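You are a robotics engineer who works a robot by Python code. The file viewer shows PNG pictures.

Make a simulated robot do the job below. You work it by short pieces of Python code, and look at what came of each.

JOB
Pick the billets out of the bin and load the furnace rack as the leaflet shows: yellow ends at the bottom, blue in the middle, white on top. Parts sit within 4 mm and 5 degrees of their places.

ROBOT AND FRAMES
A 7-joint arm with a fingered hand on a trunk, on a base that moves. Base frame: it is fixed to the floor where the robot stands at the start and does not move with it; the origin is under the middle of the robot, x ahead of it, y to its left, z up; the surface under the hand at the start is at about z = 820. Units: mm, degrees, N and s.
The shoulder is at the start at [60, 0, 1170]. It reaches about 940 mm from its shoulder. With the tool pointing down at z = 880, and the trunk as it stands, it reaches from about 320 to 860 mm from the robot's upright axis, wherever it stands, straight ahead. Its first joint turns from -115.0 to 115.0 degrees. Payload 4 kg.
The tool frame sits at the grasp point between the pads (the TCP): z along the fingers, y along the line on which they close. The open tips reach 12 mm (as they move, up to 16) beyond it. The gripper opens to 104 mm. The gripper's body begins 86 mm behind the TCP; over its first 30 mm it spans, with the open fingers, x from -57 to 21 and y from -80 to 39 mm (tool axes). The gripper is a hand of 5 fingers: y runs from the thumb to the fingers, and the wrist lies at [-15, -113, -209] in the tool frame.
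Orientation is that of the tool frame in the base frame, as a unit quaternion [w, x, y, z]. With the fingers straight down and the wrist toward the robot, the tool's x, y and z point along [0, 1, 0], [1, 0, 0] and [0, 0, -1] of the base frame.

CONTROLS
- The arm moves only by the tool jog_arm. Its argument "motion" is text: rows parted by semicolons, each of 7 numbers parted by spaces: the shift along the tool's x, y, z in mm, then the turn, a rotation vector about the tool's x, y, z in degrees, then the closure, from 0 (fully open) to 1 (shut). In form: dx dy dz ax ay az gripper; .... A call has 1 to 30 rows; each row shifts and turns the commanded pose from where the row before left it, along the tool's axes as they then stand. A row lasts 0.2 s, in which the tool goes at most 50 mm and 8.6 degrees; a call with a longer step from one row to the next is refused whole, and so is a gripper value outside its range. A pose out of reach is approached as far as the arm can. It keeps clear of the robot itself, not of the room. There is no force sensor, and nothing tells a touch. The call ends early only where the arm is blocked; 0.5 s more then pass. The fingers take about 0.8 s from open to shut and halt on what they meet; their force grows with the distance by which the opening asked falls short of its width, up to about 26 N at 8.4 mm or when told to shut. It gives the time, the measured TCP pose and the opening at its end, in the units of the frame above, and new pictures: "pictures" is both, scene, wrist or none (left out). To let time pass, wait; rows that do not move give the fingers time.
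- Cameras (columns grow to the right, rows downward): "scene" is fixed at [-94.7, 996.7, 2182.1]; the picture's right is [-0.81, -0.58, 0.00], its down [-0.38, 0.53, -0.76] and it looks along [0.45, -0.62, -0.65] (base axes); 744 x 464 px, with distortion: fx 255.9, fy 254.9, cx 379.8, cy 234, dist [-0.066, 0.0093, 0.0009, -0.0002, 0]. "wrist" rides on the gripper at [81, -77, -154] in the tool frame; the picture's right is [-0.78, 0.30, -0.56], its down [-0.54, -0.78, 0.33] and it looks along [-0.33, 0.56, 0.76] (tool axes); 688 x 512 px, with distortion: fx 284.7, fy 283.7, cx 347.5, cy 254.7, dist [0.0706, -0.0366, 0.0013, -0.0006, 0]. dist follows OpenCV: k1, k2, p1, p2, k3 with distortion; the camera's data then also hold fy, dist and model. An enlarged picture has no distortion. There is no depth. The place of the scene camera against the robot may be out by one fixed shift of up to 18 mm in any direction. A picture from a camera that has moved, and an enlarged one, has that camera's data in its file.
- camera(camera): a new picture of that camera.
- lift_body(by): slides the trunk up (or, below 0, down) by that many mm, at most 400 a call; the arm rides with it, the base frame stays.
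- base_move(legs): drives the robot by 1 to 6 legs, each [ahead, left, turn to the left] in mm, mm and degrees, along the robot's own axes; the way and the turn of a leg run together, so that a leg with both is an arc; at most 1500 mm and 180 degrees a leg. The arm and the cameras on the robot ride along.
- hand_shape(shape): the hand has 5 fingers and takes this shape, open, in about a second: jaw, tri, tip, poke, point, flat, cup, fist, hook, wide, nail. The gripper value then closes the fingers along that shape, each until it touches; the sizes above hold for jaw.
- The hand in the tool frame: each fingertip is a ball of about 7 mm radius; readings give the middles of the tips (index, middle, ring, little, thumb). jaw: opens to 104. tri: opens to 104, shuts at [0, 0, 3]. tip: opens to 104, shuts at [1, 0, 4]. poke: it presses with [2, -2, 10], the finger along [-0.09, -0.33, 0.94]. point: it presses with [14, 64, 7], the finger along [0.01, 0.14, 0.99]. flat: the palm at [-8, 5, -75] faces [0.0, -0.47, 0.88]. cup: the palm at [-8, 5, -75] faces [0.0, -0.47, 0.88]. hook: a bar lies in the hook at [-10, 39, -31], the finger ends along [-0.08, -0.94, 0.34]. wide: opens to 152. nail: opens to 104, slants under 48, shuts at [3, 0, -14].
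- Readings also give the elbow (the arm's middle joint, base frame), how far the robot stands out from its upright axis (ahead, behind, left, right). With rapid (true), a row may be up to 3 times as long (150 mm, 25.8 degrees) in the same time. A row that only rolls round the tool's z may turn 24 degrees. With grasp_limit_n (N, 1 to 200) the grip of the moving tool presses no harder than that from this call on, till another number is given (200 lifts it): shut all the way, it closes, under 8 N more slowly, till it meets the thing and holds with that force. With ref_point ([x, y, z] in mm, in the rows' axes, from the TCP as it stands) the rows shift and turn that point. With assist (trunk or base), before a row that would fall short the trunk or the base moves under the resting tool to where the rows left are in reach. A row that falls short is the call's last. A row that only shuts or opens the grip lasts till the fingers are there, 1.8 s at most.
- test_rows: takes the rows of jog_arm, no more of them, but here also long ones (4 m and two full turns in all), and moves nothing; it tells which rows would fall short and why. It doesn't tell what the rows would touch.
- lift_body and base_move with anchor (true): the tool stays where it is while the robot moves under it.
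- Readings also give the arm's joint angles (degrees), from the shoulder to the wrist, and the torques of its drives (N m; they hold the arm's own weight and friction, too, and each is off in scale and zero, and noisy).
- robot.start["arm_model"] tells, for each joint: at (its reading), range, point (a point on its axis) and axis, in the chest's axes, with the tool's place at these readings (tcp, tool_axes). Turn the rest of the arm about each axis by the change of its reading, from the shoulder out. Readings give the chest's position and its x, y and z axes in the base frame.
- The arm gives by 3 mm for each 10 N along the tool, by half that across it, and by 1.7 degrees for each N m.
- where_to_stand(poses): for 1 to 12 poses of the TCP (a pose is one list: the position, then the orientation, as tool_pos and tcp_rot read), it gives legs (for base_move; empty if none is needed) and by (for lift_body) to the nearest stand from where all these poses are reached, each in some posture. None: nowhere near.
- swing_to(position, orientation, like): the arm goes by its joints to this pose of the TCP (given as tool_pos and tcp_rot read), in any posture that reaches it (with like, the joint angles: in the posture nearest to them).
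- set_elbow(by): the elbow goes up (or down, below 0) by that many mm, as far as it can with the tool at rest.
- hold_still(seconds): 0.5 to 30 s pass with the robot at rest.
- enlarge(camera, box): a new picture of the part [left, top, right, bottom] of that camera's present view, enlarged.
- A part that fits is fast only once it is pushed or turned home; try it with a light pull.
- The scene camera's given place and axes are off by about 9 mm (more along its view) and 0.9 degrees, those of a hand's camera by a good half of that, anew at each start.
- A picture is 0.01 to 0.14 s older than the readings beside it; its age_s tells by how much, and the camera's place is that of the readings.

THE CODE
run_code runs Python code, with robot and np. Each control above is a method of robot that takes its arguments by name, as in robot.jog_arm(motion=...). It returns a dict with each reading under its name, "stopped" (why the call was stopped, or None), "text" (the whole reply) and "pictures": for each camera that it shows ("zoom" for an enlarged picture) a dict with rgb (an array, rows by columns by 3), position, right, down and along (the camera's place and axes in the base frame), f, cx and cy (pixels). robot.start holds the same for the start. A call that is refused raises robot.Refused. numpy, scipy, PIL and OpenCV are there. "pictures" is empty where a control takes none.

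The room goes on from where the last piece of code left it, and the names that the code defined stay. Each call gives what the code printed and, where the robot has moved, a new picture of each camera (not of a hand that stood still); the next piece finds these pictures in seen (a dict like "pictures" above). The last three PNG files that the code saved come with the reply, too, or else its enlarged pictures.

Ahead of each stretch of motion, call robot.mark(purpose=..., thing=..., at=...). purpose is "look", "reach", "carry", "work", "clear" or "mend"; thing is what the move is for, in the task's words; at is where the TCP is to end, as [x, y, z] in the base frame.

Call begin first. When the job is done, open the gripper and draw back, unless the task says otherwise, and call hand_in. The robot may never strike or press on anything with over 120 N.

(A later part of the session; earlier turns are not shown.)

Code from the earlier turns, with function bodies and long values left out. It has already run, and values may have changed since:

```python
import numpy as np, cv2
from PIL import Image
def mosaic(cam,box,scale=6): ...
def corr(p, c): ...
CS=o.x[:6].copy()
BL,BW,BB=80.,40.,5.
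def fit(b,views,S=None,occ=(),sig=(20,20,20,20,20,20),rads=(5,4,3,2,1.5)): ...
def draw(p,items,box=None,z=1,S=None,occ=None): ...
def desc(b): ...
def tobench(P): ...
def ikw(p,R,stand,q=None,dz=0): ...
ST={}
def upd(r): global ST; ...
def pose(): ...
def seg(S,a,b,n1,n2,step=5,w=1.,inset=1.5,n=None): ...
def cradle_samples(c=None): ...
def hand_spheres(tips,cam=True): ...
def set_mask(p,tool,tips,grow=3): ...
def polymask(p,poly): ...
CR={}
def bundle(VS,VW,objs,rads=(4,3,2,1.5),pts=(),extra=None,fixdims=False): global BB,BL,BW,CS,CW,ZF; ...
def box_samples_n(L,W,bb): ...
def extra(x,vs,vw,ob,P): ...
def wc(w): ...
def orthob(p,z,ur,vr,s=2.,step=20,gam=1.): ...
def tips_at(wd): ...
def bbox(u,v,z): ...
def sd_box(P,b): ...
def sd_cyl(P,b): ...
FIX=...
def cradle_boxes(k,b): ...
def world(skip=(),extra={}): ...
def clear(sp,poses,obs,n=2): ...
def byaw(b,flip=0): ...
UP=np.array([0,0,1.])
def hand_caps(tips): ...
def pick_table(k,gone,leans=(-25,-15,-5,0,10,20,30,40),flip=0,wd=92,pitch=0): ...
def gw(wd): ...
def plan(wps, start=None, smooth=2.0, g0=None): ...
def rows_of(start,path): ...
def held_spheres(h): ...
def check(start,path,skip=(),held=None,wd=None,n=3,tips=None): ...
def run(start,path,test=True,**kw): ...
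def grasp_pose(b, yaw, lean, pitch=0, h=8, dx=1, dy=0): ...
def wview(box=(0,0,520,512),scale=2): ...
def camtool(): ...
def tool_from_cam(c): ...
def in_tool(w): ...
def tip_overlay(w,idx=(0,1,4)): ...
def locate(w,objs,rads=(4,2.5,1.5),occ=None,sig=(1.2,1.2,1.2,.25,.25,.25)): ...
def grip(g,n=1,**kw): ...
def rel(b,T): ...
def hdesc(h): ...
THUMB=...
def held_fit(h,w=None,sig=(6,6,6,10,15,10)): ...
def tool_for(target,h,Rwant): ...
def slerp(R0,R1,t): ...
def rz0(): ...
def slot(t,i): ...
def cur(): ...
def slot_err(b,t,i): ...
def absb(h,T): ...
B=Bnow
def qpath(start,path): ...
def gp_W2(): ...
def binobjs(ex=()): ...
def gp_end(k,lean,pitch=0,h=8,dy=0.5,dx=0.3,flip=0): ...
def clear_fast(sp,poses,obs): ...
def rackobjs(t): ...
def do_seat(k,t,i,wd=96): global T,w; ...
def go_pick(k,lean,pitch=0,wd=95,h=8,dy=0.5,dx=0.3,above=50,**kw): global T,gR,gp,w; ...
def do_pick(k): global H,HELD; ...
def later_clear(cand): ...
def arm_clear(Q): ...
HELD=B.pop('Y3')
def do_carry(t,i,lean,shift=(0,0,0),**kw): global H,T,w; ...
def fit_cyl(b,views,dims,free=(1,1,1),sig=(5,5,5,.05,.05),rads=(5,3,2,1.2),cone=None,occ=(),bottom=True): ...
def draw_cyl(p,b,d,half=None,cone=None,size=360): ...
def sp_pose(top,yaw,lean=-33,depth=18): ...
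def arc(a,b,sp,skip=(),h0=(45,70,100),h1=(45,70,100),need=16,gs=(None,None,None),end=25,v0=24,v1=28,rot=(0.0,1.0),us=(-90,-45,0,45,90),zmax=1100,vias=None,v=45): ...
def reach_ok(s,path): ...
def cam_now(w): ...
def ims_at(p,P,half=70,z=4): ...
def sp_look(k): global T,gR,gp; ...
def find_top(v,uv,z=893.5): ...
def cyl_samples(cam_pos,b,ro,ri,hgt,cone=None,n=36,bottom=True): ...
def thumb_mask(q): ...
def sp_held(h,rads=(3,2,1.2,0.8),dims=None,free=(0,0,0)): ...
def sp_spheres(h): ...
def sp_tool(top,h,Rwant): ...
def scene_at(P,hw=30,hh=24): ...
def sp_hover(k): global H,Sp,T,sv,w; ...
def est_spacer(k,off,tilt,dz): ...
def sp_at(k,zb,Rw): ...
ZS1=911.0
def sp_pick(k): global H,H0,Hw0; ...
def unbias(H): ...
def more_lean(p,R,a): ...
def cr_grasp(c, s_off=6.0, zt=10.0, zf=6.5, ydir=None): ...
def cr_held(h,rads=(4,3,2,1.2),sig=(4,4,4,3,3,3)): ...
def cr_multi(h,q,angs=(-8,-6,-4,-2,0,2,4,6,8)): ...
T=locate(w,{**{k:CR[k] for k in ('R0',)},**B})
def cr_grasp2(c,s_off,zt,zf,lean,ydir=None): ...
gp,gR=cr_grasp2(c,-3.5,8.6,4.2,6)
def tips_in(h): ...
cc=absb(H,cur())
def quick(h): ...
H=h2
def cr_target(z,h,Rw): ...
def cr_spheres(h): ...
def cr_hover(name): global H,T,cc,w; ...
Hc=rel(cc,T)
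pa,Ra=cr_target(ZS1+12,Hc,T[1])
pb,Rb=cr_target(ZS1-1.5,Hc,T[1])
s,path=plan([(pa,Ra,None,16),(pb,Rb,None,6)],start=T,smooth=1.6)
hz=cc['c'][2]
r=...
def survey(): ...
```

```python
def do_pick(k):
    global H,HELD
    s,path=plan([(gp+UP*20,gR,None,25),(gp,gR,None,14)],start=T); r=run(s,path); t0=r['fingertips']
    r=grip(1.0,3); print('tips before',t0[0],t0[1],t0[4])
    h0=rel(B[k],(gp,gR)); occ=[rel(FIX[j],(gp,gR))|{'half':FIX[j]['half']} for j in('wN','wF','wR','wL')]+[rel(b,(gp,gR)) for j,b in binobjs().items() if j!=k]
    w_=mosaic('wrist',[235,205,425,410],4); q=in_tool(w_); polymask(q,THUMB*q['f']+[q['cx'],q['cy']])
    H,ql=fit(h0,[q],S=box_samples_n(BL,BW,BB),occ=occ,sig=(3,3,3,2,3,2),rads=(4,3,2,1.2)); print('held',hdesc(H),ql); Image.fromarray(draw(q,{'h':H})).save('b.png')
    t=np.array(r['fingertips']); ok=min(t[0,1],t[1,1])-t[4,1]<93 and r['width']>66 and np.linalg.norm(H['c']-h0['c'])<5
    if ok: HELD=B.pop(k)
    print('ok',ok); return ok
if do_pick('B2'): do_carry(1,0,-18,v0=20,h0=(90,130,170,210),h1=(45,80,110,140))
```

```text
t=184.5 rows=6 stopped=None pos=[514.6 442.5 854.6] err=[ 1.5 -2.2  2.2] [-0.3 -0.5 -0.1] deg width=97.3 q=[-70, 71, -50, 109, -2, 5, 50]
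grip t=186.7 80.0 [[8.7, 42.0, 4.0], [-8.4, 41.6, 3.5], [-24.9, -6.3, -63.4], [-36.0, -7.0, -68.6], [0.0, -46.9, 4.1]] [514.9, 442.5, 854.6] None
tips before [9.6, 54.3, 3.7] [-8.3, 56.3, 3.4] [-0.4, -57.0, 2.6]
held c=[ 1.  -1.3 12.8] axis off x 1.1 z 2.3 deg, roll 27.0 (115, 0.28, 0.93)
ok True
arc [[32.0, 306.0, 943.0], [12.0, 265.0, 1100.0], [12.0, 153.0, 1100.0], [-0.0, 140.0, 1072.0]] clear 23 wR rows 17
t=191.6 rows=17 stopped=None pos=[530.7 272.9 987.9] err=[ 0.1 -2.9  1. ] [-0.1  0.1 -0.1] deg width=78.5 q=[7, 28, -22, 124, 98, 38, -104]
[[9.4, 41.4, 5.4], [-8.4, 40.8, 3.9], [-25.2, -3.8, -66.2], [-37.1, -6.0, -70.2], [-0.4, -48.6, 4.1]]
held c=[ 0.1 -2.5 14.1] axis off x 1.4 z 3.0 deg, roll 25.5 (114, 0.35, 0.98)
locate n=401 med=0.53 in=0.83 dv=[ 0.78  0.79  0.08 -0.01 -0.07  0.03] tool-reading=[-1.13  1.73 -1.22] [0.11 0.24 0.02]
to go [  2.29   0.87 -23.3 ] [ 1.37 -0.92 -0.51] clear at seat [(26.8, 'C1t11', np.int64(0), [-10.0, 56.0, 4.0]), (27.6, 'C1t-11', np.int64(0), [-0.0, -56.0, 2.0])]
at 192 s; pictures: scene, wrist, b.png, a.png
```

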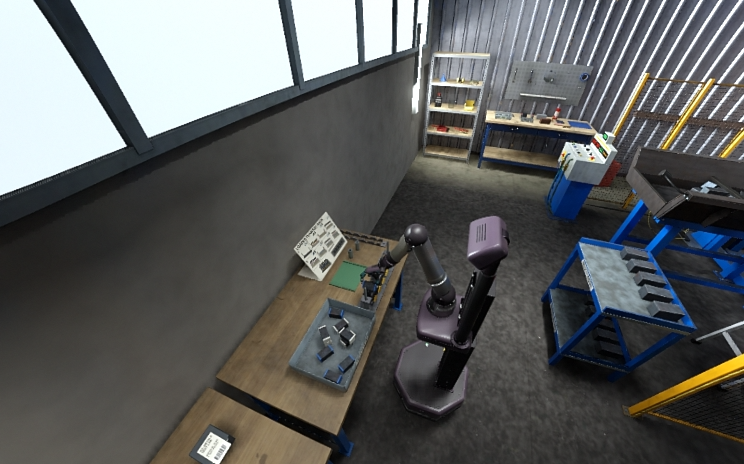

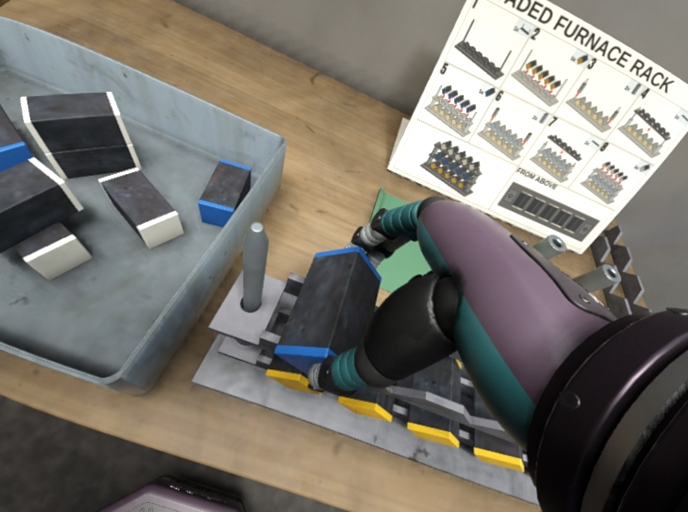

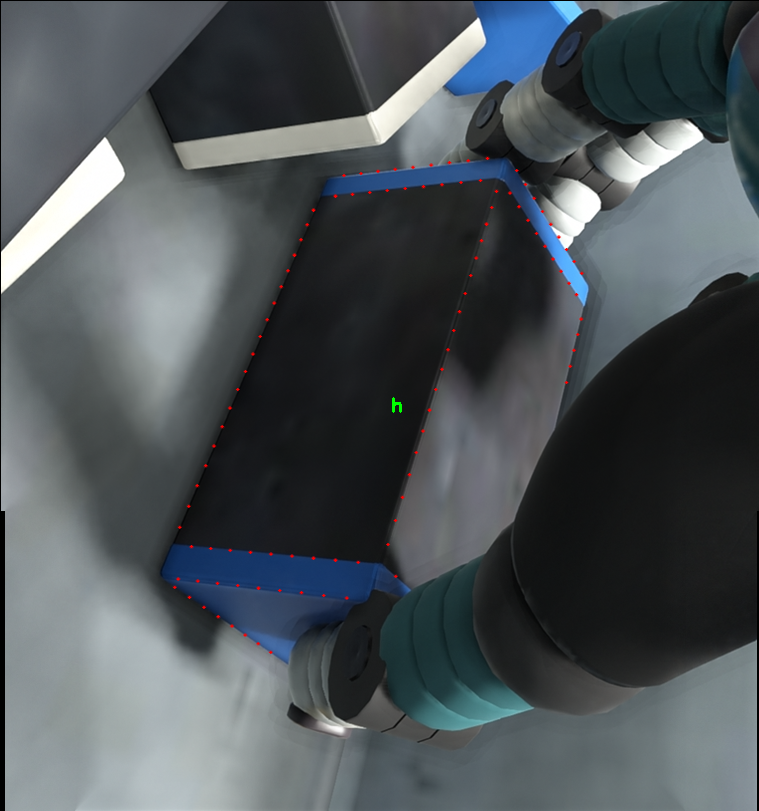

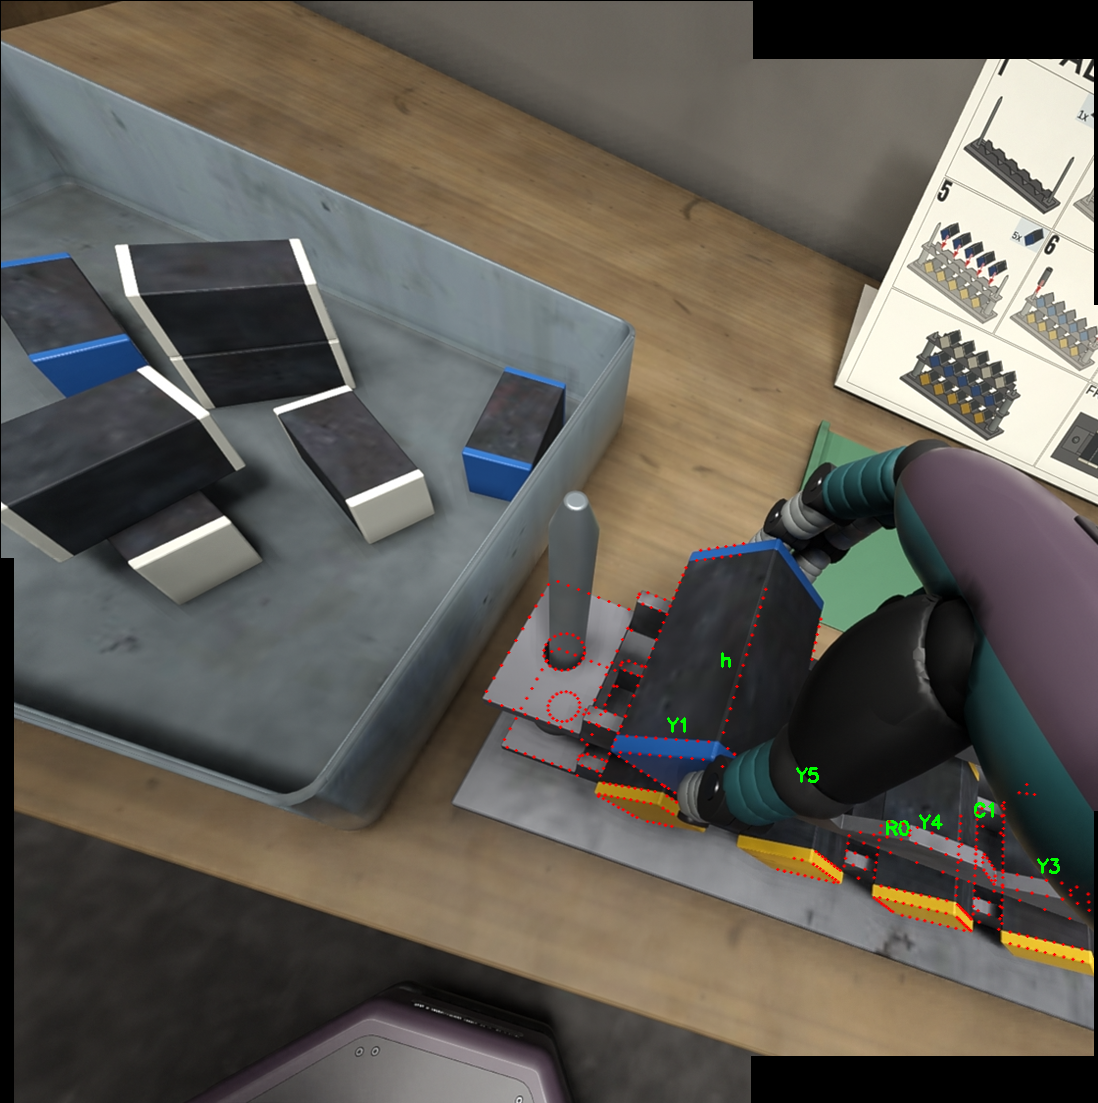

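```python
do_seat('B2',1,0)
go_pick('B1',21,pitch=5,wd=94,h=8,dy=0,above=65,h0=(45,70,100),h1=(80,110,140))
```

```text
t=193.0 rows=5 stopped=None pos=[532.9 276.6 964.3] err=[1.4 0.5 1.9] [-0.1 -0.3 -0.1] deg width=78.4 q=[9, 33, -21, 124, 105, 41, -111]
grip t=194.7 95.1 [[7.5, 56.4, 3.4], [-9.3, 56.0, 3.8], [-24.9, -5.6, -56.6], [-37.1, -8.6, -62.3], [0.3, -57.0, 1.5]] [531.9, 277.8, 961.9] None
locate n=316 med=0.39 in=0.83 dv=[-0.1   1.57 -0.65 -0.   -0.11  0.03] tool-reading=[-0.05 -1.24  0.39] [0.08 0.09 0.05]
held c=[-0.4 -2.1 12.5] axis off x 1.6 z 3.4 deg, roll 26.2 (112, 0.41, 0.96)
SEATED B2 off (u,v,z)=[ 0.8 -0.6  0.3] turn=[0.8 0.1 0.2]
arc [[1.0, 140.0, 1007.0], [12.0, 153.0, 1050.0], [17.0, 265.0, 1050.0], [151.0, 314.0, 931.0]] clear 30 postL rows 12
[(3.3, 'B2', 0, [-0.0, -53.0, -13.0]), (13.1, 'wF', 11, [8.0, 55.0, 3.0]), (28.7, 'C1t-11', 0, [-0.0, -56.0, 2.0])]
t=198.5 rows=12 stopped=None pos=[627.7 484.6 917.8] err=[ 2.2 -1.2  1.5] [ 0.  -0.2 -0.1] deg width=92.8 q=[-51, 60, -45, 99, 139, 7, -118]
locate n=493 med=0.32 in=0.94 dv=[-0.91 -0.27 -2.41  0.08  0.05  0.08] tool-reading=[-2.1  -0.18 -1.04] [0.1  0.14 0.05]
B1 refit moved [-0.  0.  0.] (160, 0.3, 0.95)
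clear [(1.7, 'B1', np.int64(0), [8.0, 51.0, -14.0]), (3.8, 'wF', np.int64(0), [-10.0, 61.0, -17.0]), (13.0, 'W5', np.int64(0), [-0.0, -47.0, -24.0]), (15.0, 'wR', np.int64(0), [-43.0, 4.0, -40.0])]
at 199 s; pictures: scene, wrist, a.png, b.png
```

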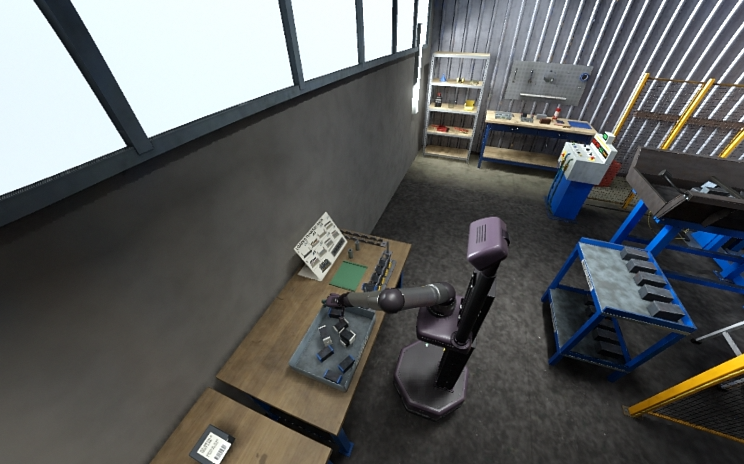

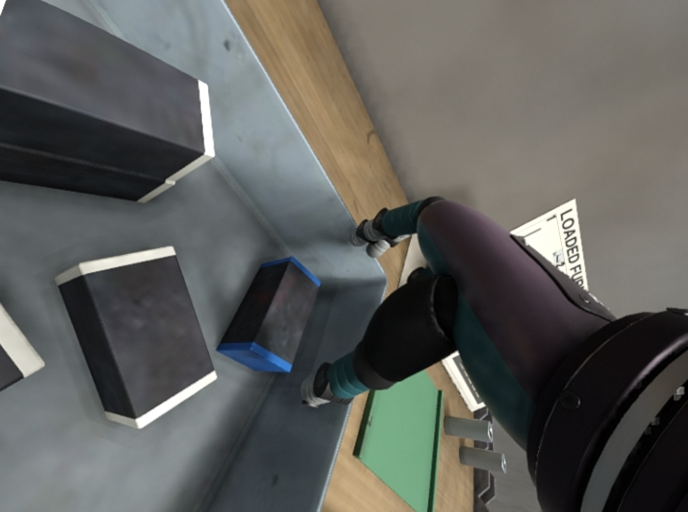

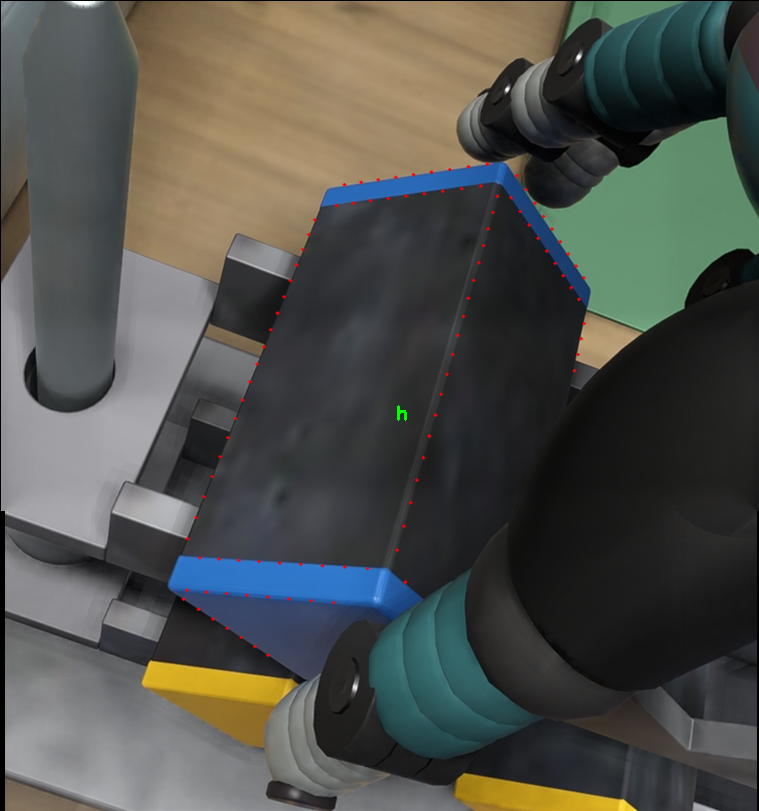

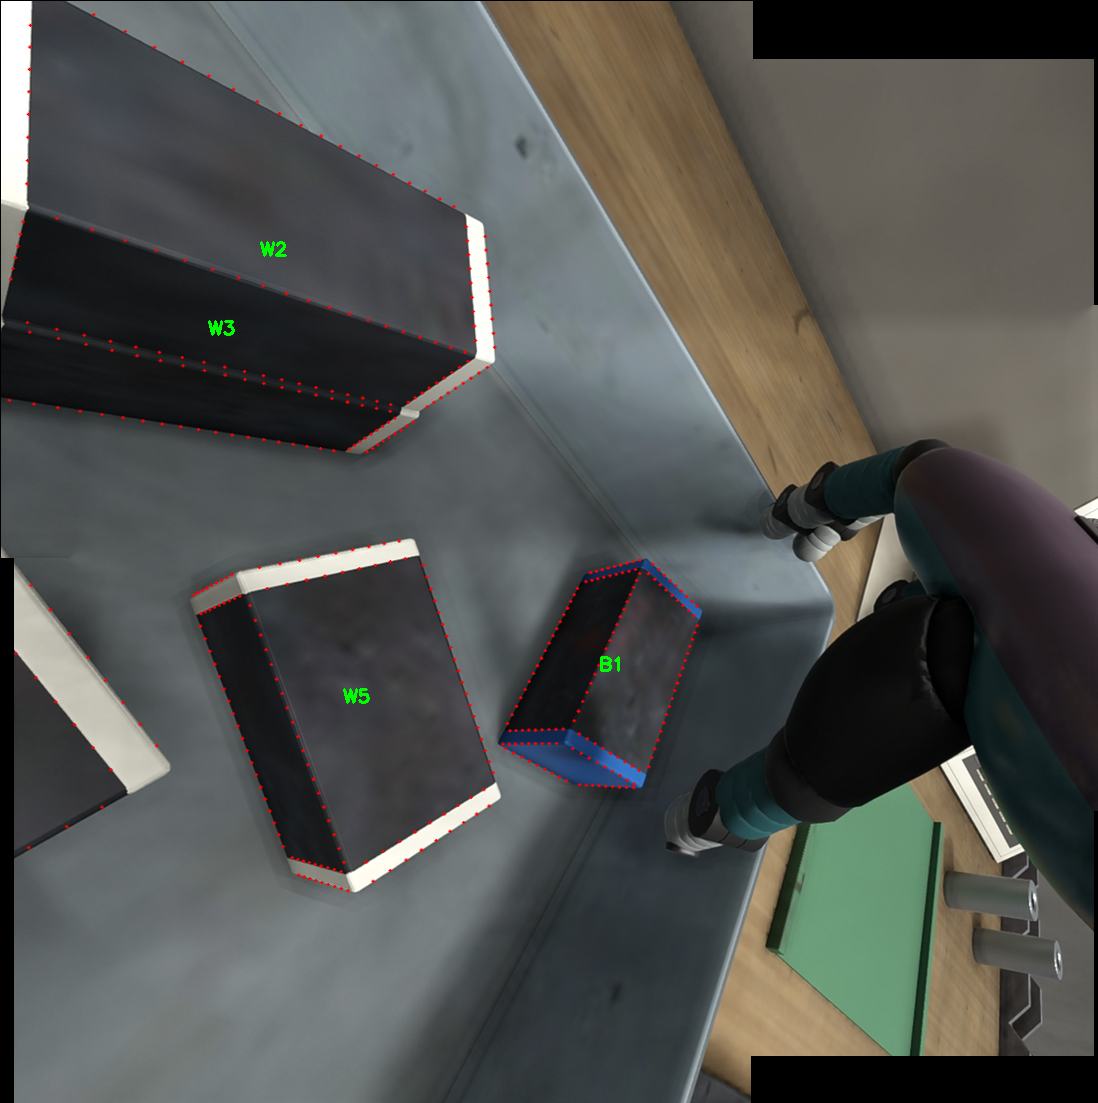

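```python
ok=do_pick('B1')
print('ok',ok)
if ok: do_carry(1,1,-24,v0=20,h0=(90,130,170),h1=(45,80,110))
```

```text
t=200.3 rows=6 stopped=None pos=[627.9 486.  852.2] err=[2.4 0.2 0.9] [-0.1 -0.1 -0.1] deg width=92.6 q=[-54, 73, -49, 96, 145, 12, -113]
grip t=202.1 69.9 [[8.8, 44.3, 3.8], [-9.6, 44.2, 4.1], [-25.1, -7.0, -63.2], [-36.0, -8.1, -67.7], [-0.1, -45.0, 3.1]] [625.1, 486.2, 852.1] None
tips before [8.0, 54.7, 3.7] [-9.1, 54.7, 3.4] [1.4, -55.5, 2.9]
held c=[-0.8  0.6 10.2] axis off x 2.3 z 4.3 deg, roll 20.8 (107, 0.41, 0.89)
ok True
ok True
arc [[151.0, 314.0, 942.0], [128.0, 265.0, 1025.0], [123.0, 145.0, 1025.0], [-2.0, 69.0, 1005.0]] clear 16 wR rows 16
t=207.1 rows=16 stopped=None pos=[550.6 207.3 984.2] err=[ 1.6 -0.4 -0.3] [-0.2 -0.1  0.1] deg width=68.5 q=[94, 70, 76, 116, 114, -24, -160]
[[7.2, 44.3, 3.3], [-9.8, 43.9, 4.1], [-24.5, -5.5, -65.7], [-37.4, -5.6, -71.1], [0.3, -44.1, 2.7]]
held c=[-1.7  0.6 12.2] axis off x 1.2 z 3.9 deg, roll 21.0 (113, 0.35, 0.95)
locate n=633 med=0.46 in=0.83 dv=[ 1.68  0.78  0.46 -0.01 -0.13 -0.07] tool-reading=[-1.01  0.46 -0.24] [0.08 0.18 0.16]
to go [ -0.63   0.17 -22.2 ] [-0.12 -0.2   0.83] clear at seat [(23.8, 'C1t12', np.int64(0), [-10.0, 56.0, 4.0]), (29.1, 'C1u12', np.int64(0), [-10.0, 56.0, 4.0])]
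at 207 s; pictures: scene, wrist, b.png, a.png
```

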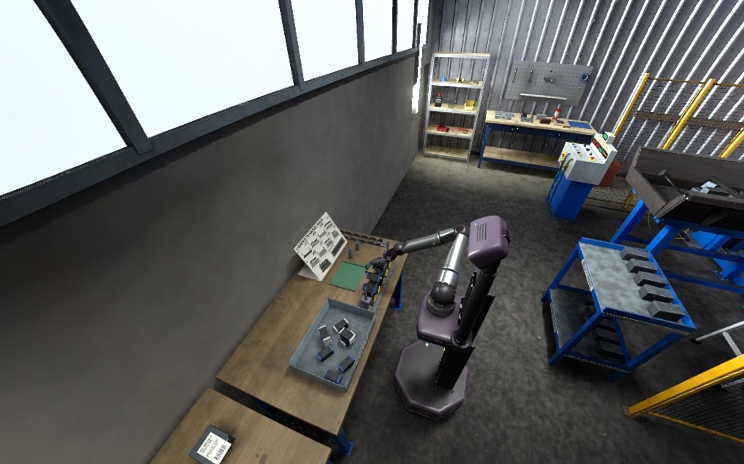

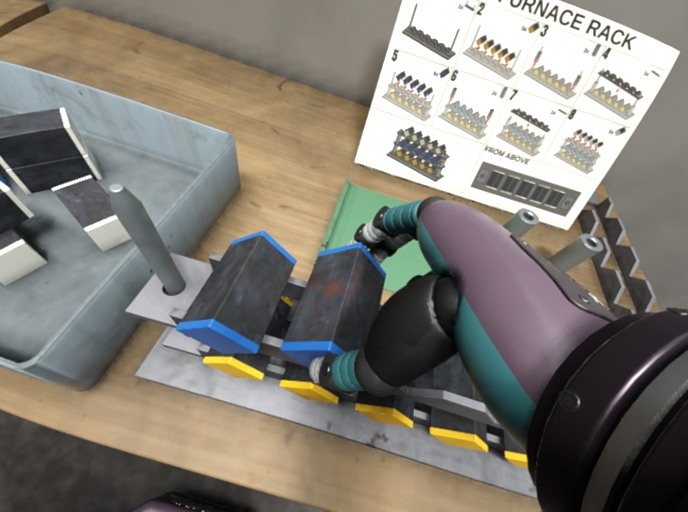

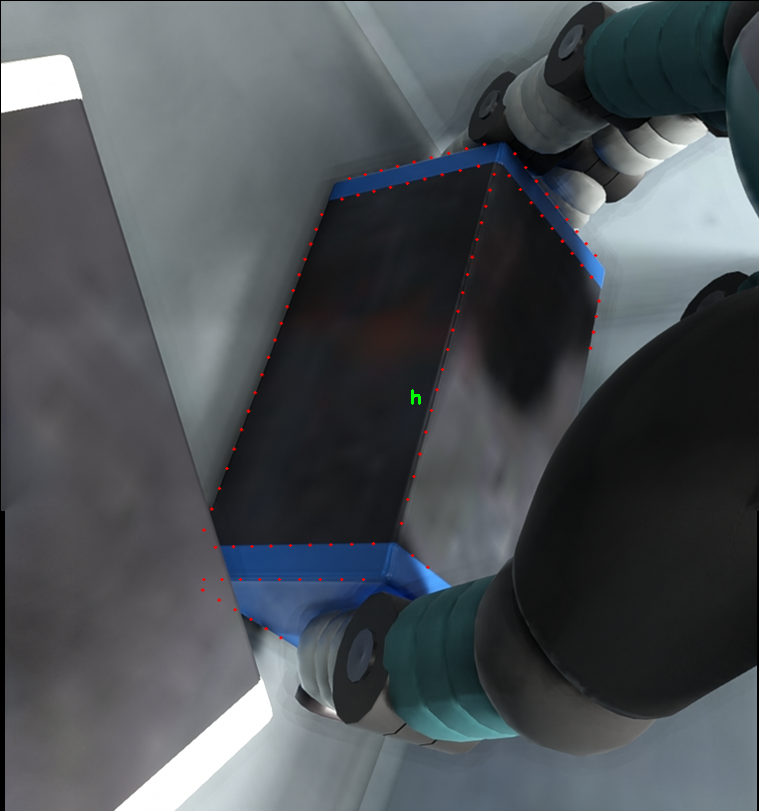

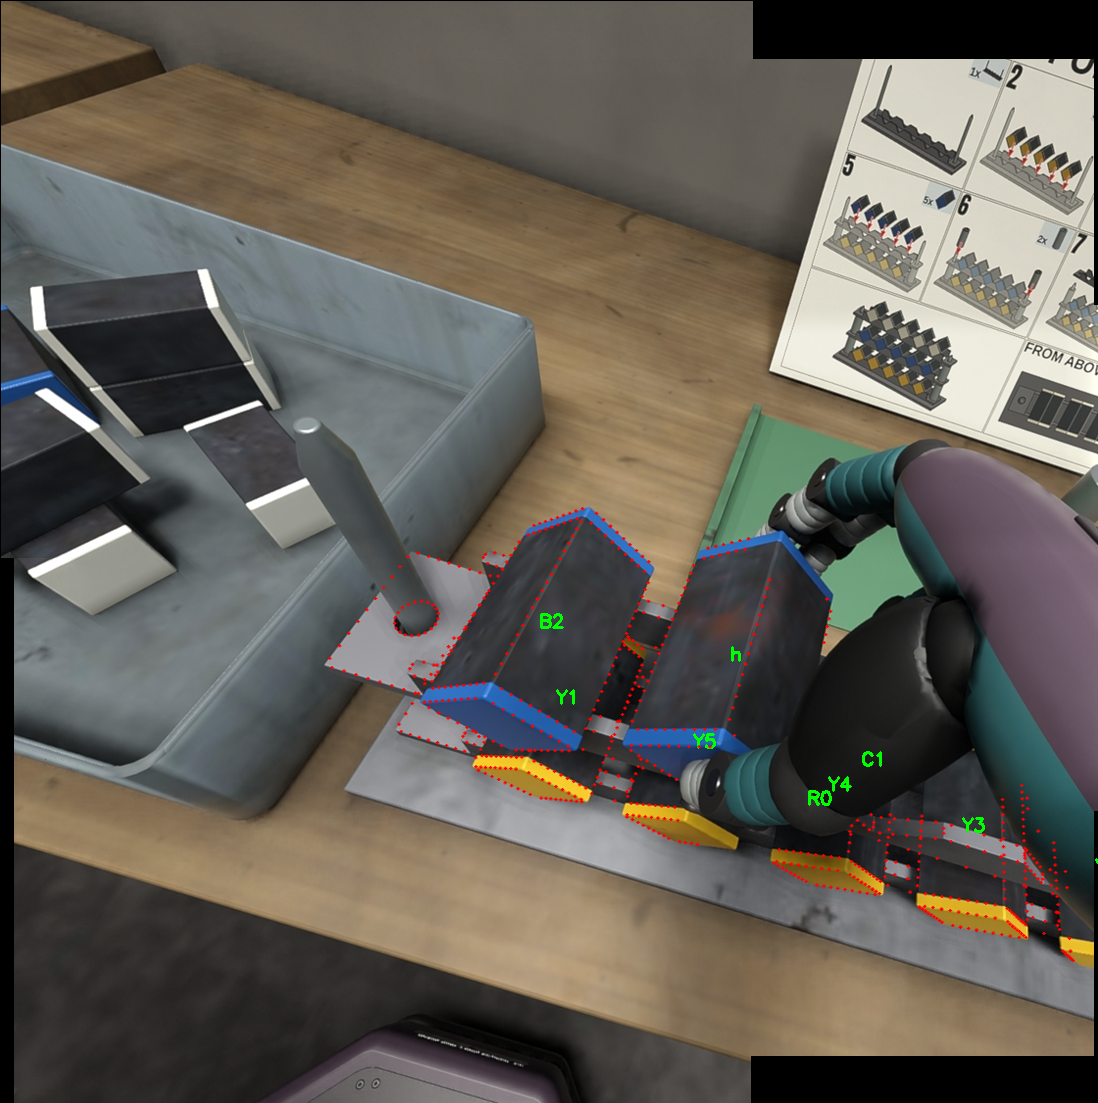

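```python
do_seat('B1',1,1)
import inspect
```

```text
t=208.4 rows=5 stopped=None pos=[549.7 207.7 963.6] err=[ 0.8 -0.   2.8] [ 0.2 -0.2 -0.5] deg width=69.1 q=[94, 72, 73, 116, 111, -21, -161]
grip t=210.1 97.9 [[7.4, 53.5, 3.6], [-9.3, 56.2, 3.7], [-25.9, -7.2, -56.1], [-36.4, -7.7, -62.6], [0.3, -56.7, 1.8]] [549.7, 208.4, 962.7] None
locate n=539 med=0.48 in=0.87 dv=[ 0.69  1.15 -0.06 -0.1  -0.09 -0.01] tool-reading=[-0.4  -0.53 -1.39] [0.2  0.1  0.12]
held c=[-1.7  0.5 11.4] axis off x 1.7 z 4.5 deg, roll 21.4 (113, 0.38, 0.97)
SEATED B1 off (u,v,z)=[ 0.3 -0.3  0.3] turn=[0.7 0.  0.3]
at 210 s; pictures: scene, wrist, a.png
```

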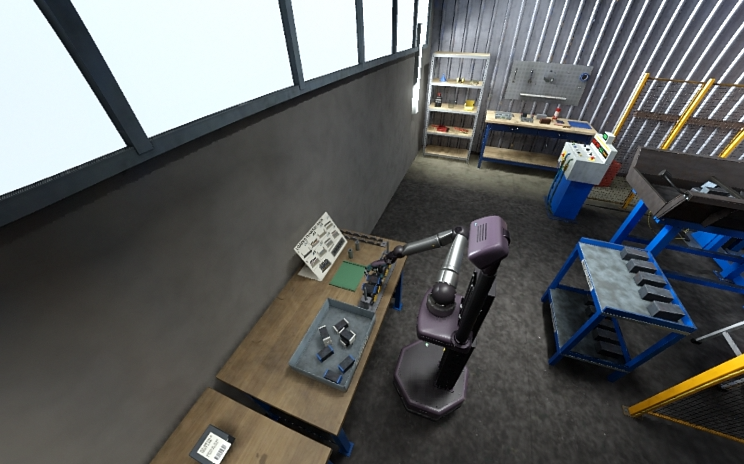

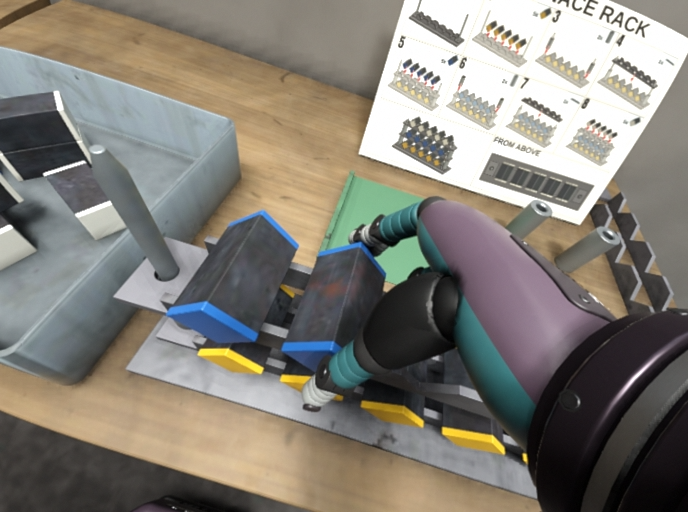

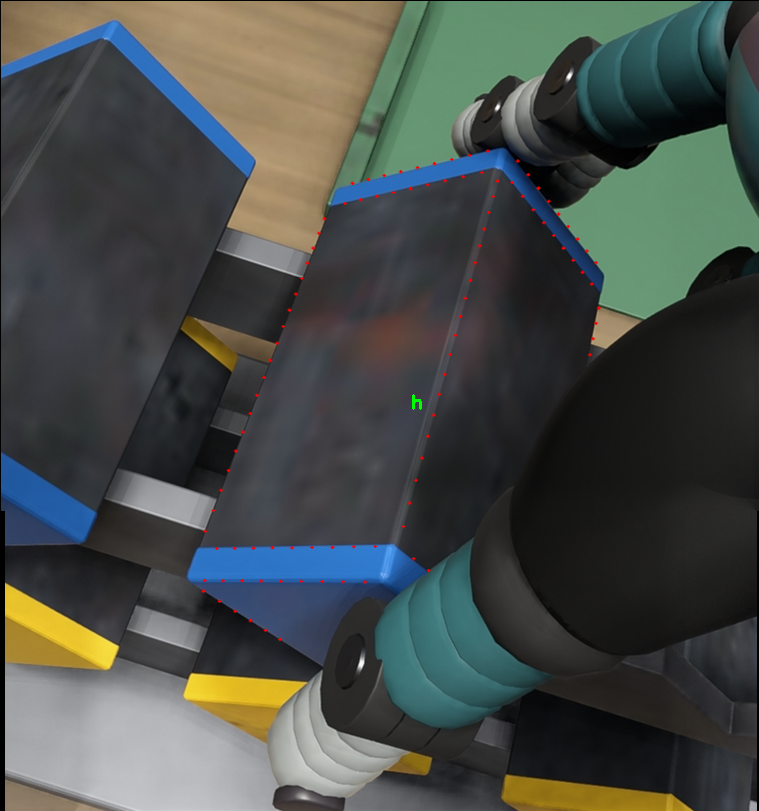

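```python
survey()
for k in ('B3','B5','B4'):
    pick_table(k,[])
print(robot.start['arm_model'])
```

```text
B3 [-0. -0. -0.] (140, 0.21, 0.97); B4 [0.  0.1 0. ] (137, 0.17, 0.99); B5 [-0.1  0.3 -0. ] (117, 0.28, 0.93); W3 [-0.6  1.2 -0. ] (35, 0.37, 0.74); W4 [-0.3 -0.   0. ] (116, 0.21, 0.97); W5 [-0.1 -0.1  0. ] (146, 0.17, 0.99); W2 [ 0.1  0.  -0. ] (110, 0.52, 0.92); W1 [-0. -0.  0.] (159, 0.16, 1.0); 
B3 yaw 78 -25:-8 W2 | -15:4 W2 | -5:6 W2 | 0:7 W2 | 10:14 W2 | 20:22 W2 | 30:14 wN | 40:-10 wN
B5 yaw 15 -25:2 B4 | -15:10 B4 | -5:20 wN | 0:16 wL | 10:4 wL | 20:-8 wL | 30:-17 wL | 40:-15 wL
B4 yaw 82 -25:5 B5 | -15:5 B5 | -5:4 B5 | 0:4 B5 | 10:3 B5 | 20:-5 wN | 30:-17 wN | 40:-17 wN
{'at': [-50.18, 13.85, -25.32, 104.27, -19.82, 31.2, 41.35], 'range': [[-112.0, 112.0], [-18.0, 155.0], [-147.0, 147.0], [2.0, 152.0], [-164.0, 164.0], [-115.0, 115.0], [-172.0, 172.0]], 'point': [[58.9, -1.3, -99.8], [58.8, -1.5, 0.2], [74.8, 17.7, 102.2], [112.2, 62.5, 340.1], [204.6, 100.9, 290.0], [401.1, 182.6, 183.4], [443.3, 182.7, 127.5]], 'axis': [[0.001, 0.0012, -1.0], [-0.7681, 0.6404, 0.0], [0.1523, 0.1826, 0.9713], [-0.4283, 0.8979, -0.1017], [0.8257, 0.3431, -0.4478], [-0.5274, 0.7512, -0.3968], [0.6025, 0.0014, -0.7981]], 'slides': [False, False, False, False, False, False, False], 'tcp': [514.8, 197.9, -25.7], 'tool_axes': [[-0.0001, 1.0, 0.0017], [1.0, 0.0001, 0.0009], [0.0009, 0.0017, -1.0]]}
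at 210 s; pictures: a.png
```

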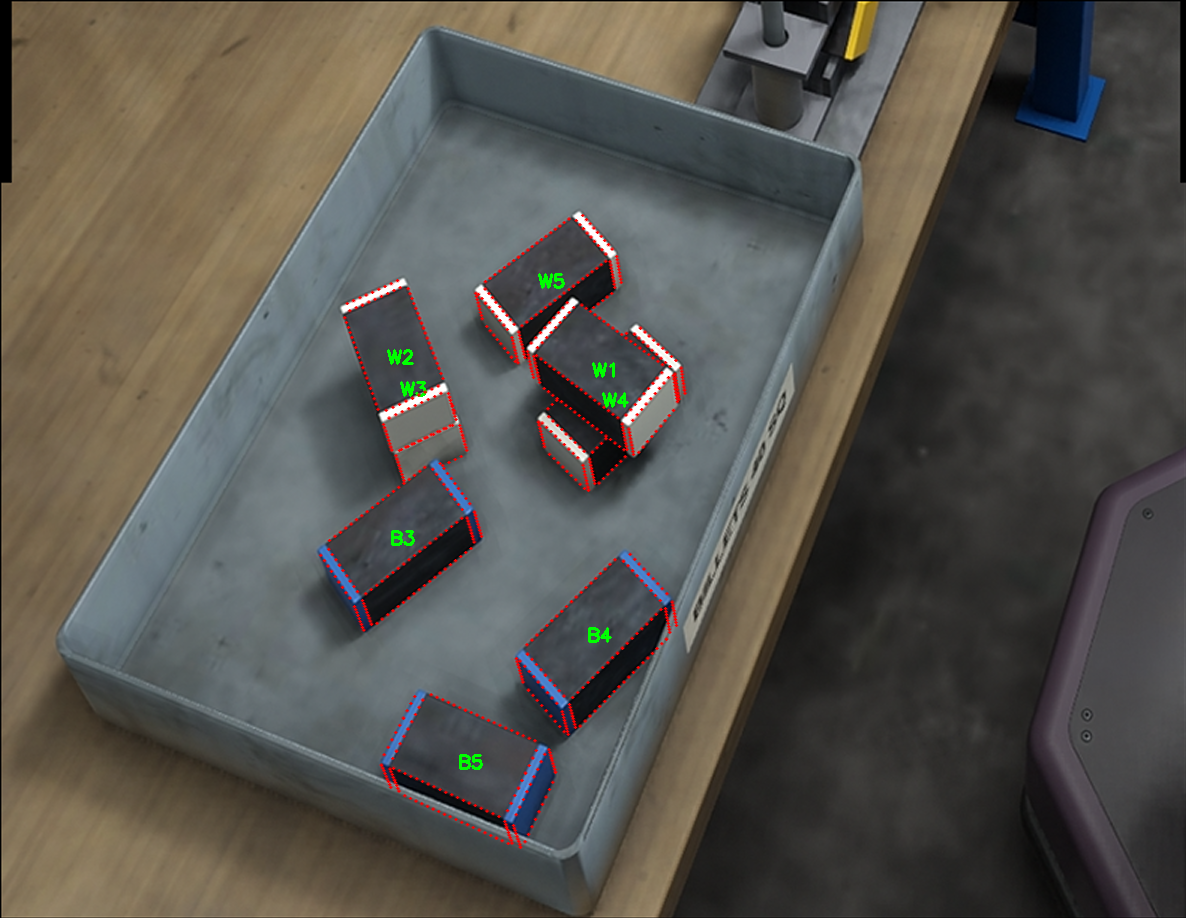

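```python
gp,gR=gp_end('B3',20,0,10,0.5,0.3)
s,path=arc(T,(gp,gR),hand_spheres(tips_at(96)),gs=(None,gw(95),gw(95)),end=55,v0=28,v1=32,h1=(70,100,135),h0=(50,75,100))
print(reach_ok(s,path)); print(qpath(s,path))
print({k:ST[k] for k in ST if k not in('pictures','text')})
```

```text
arc [[-2.0, 69.0, 1011.0], [25.0, 145.0, 1075.0], [25.0, 265.0, 1075.0], [94.0, 549.0, 923.0]] clear 16 B1 rows 17
True
[[  94   74   75  116  109  -24 -159    0]
 [  95   75   79  116  109  -28 -158    0]
 [  95   74   84  117  109  -32 -157    0]
 [  92   73   89  117  108  -35 -155    0]
 [  88   71   92  118  106  -37 -152    0]
 [  83   68   94  119  102  -37 -149    0]
 [  77   65   93  121   97  -36 -144    0]
 [  70   62   91  121   92  -35 -139    0]
 [  61   60   87  120   85  -34 -134    0]
 [  51   59   81  118   78  -33 -129    0]
 [  42   59   76  115   73  -33 -127    0]
 [  33   60   71  112   69  -34 -127    0]
 [  24   62   66  107   67  -34 -128    0]
 [  15   64   62  101   67  -34 -131    0]
 [   7   66   58   95   67  -33 -135    0]
 [   3   67   55   92   67  -32 -137    0]
 [   1   67   53   91   67  -31 -136    0]]
{'stopped': None, 'time_s': 210.1, 'tool_pos': [549.7, 208.4, 962.7], 'tcp_rot': [-0.147, 0.599, 0.772, 0.152], 'width': 97.9, 'shape': 'tri', 'fingertips': [[7.4, 53.5, 3.6], [-9.3, 56.2, 3.7], [-25.9, -7.2, -56.1], [-36.4, -7.7, -62.6], [0.3, -56.7, 1.8]], 'joint angles': [93.4, 72.5, 72.5, 116.0, 111.0, -21.3, -160.8], 'joint torques': [-0.14, -14.49, 6.95, -1.2, 0.07, 0.75, -0.05], 'elbow': [185.6, -101.0, 1275.1], "joints allow a turn about the tool's z of": [360.0, -10.0], 'trunk travel left (down, up)': [-750.0, 240.0], 'robot x, y, heading': [54.5, 209.2, 16.8], 'stands out': [549.0, 276.0, 276.0, 407.0], 'chest position': [53.3, 206.7, 1171.5], 'chest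 axes': [[0.9582, 0.286, -0.0008], [-0.286, 0.9582, 0.0008], [0.001, -0.0006, 1.0]]}
at 210 s; pictures: scene, wrist
```

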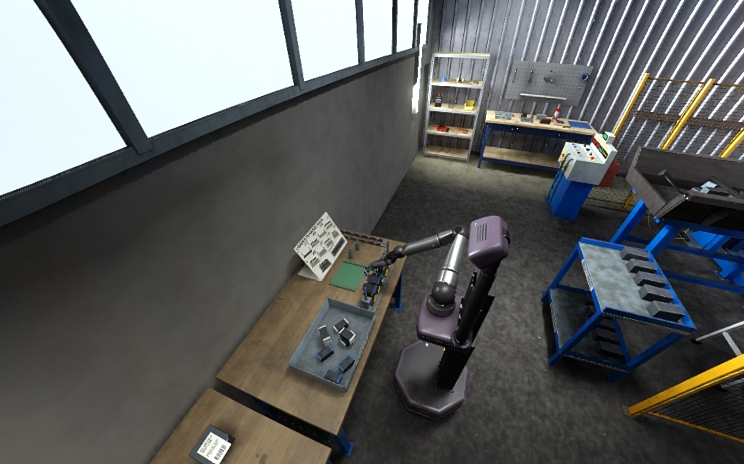

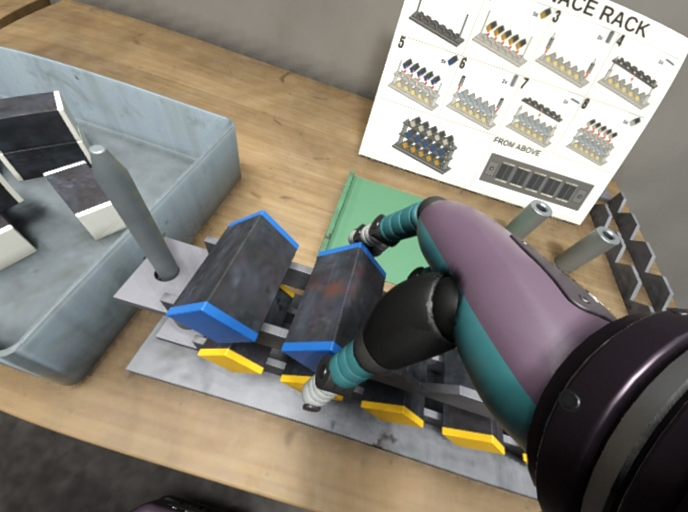

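```python
go_pick('B3',20,h=10,above=55)
```

```text
arc [[-2.0, 69.0, 1011.0], [25.0, 145.0, 1075.0], [25.0, 265.0, 1075.0], [94.0, 549.0, 923.0]] clear 16 B1 rows 17
[(3.0, 'B1', 0, [8.0, 53.0, -10.0]), (25.8, 'C1t12', 0, [-10.0, 56.0, 4.0]), (26.6, 'W2', 16, [-0.0, -56.0, 2.0])]
t=214.7 rows=17 stopped=None pos=[502.2 695.  906.3] err=[-0.9 -0.5 -2.1] [-0.5 -0.2  0.2] deg width=97.1 q=[1, 66, 51, 92, 67, -30, -134]
locate n=731 med=0.41 in=0.91 dv=[-1.74  0.68 -1.6  -0.1  -0.05 -0.13] tool-reading=[-0.26 -1.47 -1.07] [-0.01  0.01  0.1 ]
B3 refit moved [ 0.   0.1 -0.1] (160, 0.37, 0.91)
clear [(3.6, 'B3', np.int64(0), [-0.0, -53.0, -13.0]), (22.5, 'W2', np.int64(0), [-41.0, 1.0, -44.0]), (26.4, 'W3', np.int64(0), [-0.0, -56.0, -2.0]), (33.8, 'W4', np.int64(0), [-0.0, -56.0, -2.0])]
at 215 s; pictures: scene, wrist, b.png
```

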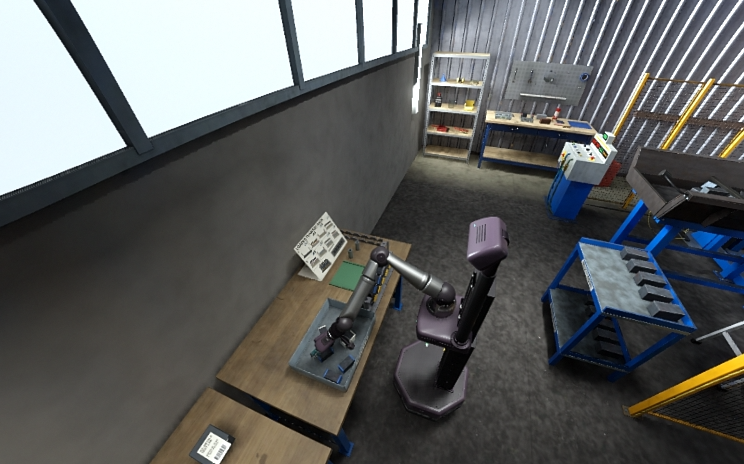

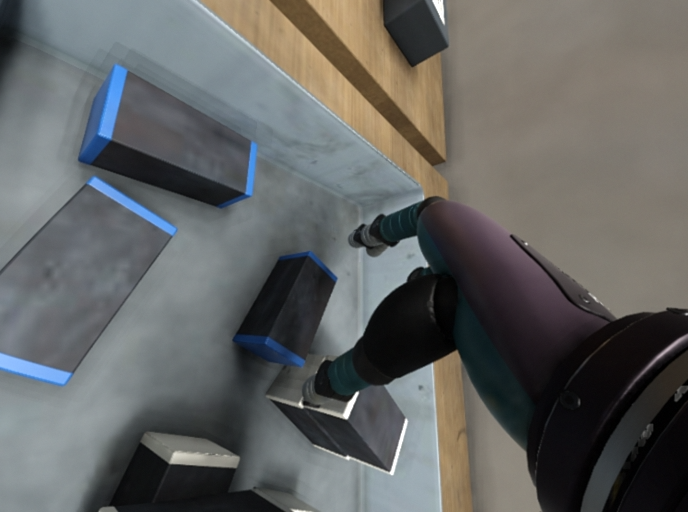

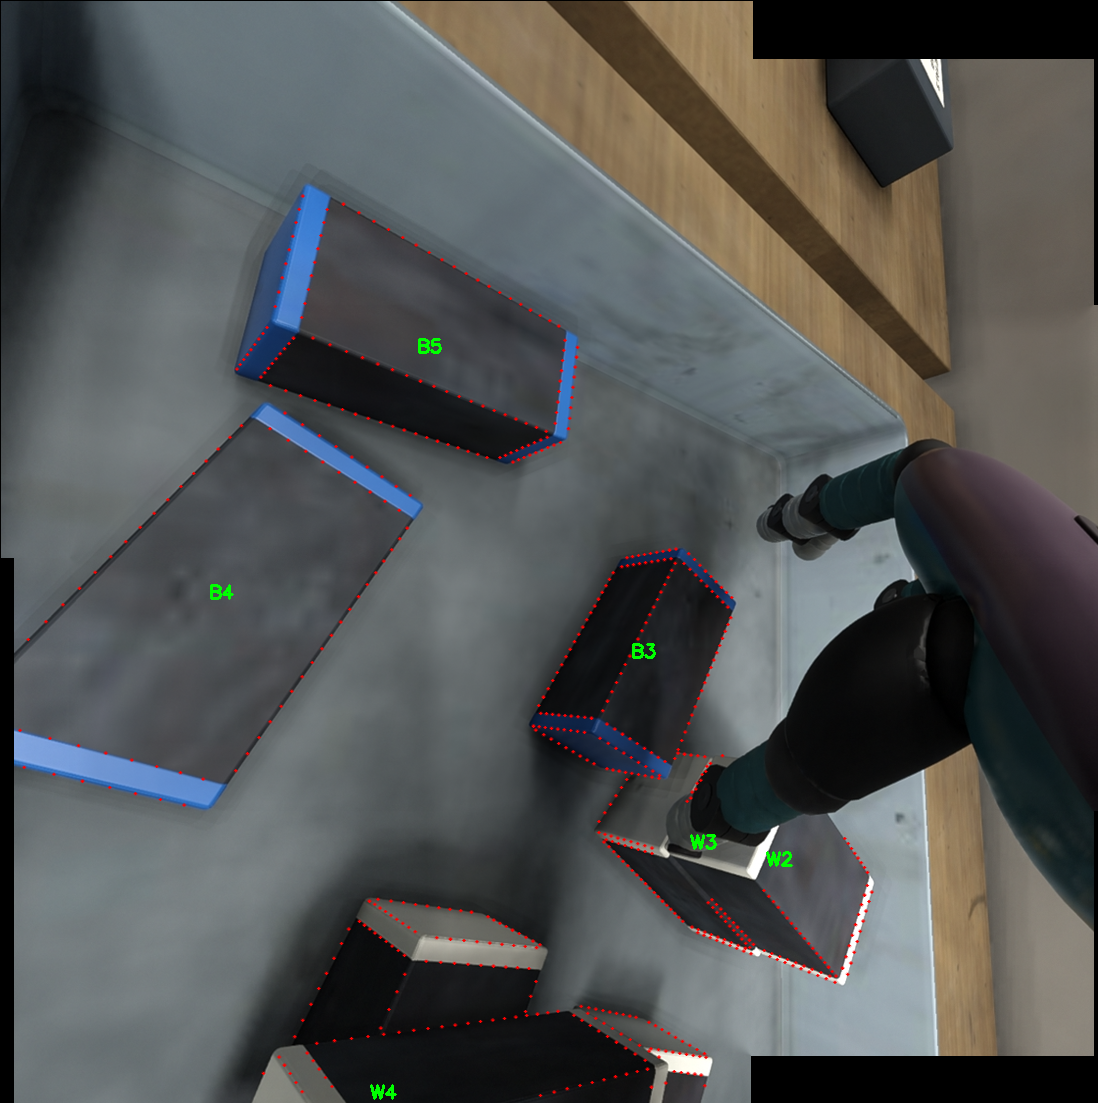

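```python
ok=do_pick('B3')
if ok: do_carry(1,2,-25,v0=20,h0=(90,130,170),h1=(45,80,110))
```

```text
t=216.1 rows=5 stopped=None pos=[503.7 696.5 855.4] err=[0.6 1.  2. ] [ 0.  -0.  -0.3] deg width=97.1 q=[0, 74, 50, 89, 55, -31, -128]
grip t=217.5 82.3 [[7.8, 45.5, 6.2], [-9.5, 43.8, 4.1], [-24.9, -6.1, -58.0], [-35.9, -8.4, -63.8], [-0.9, -45.3, 3.7]] [504.0, 696.6, 855.0] None
tips before [7.6, 53.8, 5.3] [-9.3, 56.2, 3.7] [-0.9, -55.8, 3.7]
held c=[ 0.   1.4 13. ] axis off x 0.2 z -0.2 deg, roll 20.2 (118, 0.41, 0.96)
ok True
arc [[94.0, 550.0, 984.0], [80.0, 265.0, 1075.0], [75.0, 145.0, 1075.0], [-2.0, -5.0, 1007.0]] clear 21 B1 rows 23
t=223.5 rows=23 stopped=None pos=[568.5 137.8 984.9] err=[-2.   1.  -1.9] [ 0.1 -0.1 -0.1] deg width=80.7 q=[98, 94, 93, 103, 107, -55, -172]
[[7.5, 46.7, 6.1], [-9.7, 43.5, 3.7], [-24.6, -4.0, -64.4], [-37.1, -5.6, -70.2], [0.4, -44.0, 4.0]]
held c=[-1.7  1.8 14.8] axis off x -0.6 z -0.3 deg, roll 16.5 (116, 0.37, 0.9)
locate n=749 med=0.38 in=0.85 dv=[ 0.57  1.25 -0.12  0.09 -0.03  0.07] tool-reading=[ 1.19 -0.22 -0.45] [0.11 0.1  0.06]
to go [  0.21  -1.07 -20.63] [ 3.4  -0.25  0.82] clear at seat [(23.4, 'C1t13', np.int64(0), [-10.0, 56.0, 4.0]), (28.0, 'C1u13', np.int64(0), [-10.0, 56.0, 4.0])]
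at 224 s; pictures: scene, wrist, b.png, a.png
```

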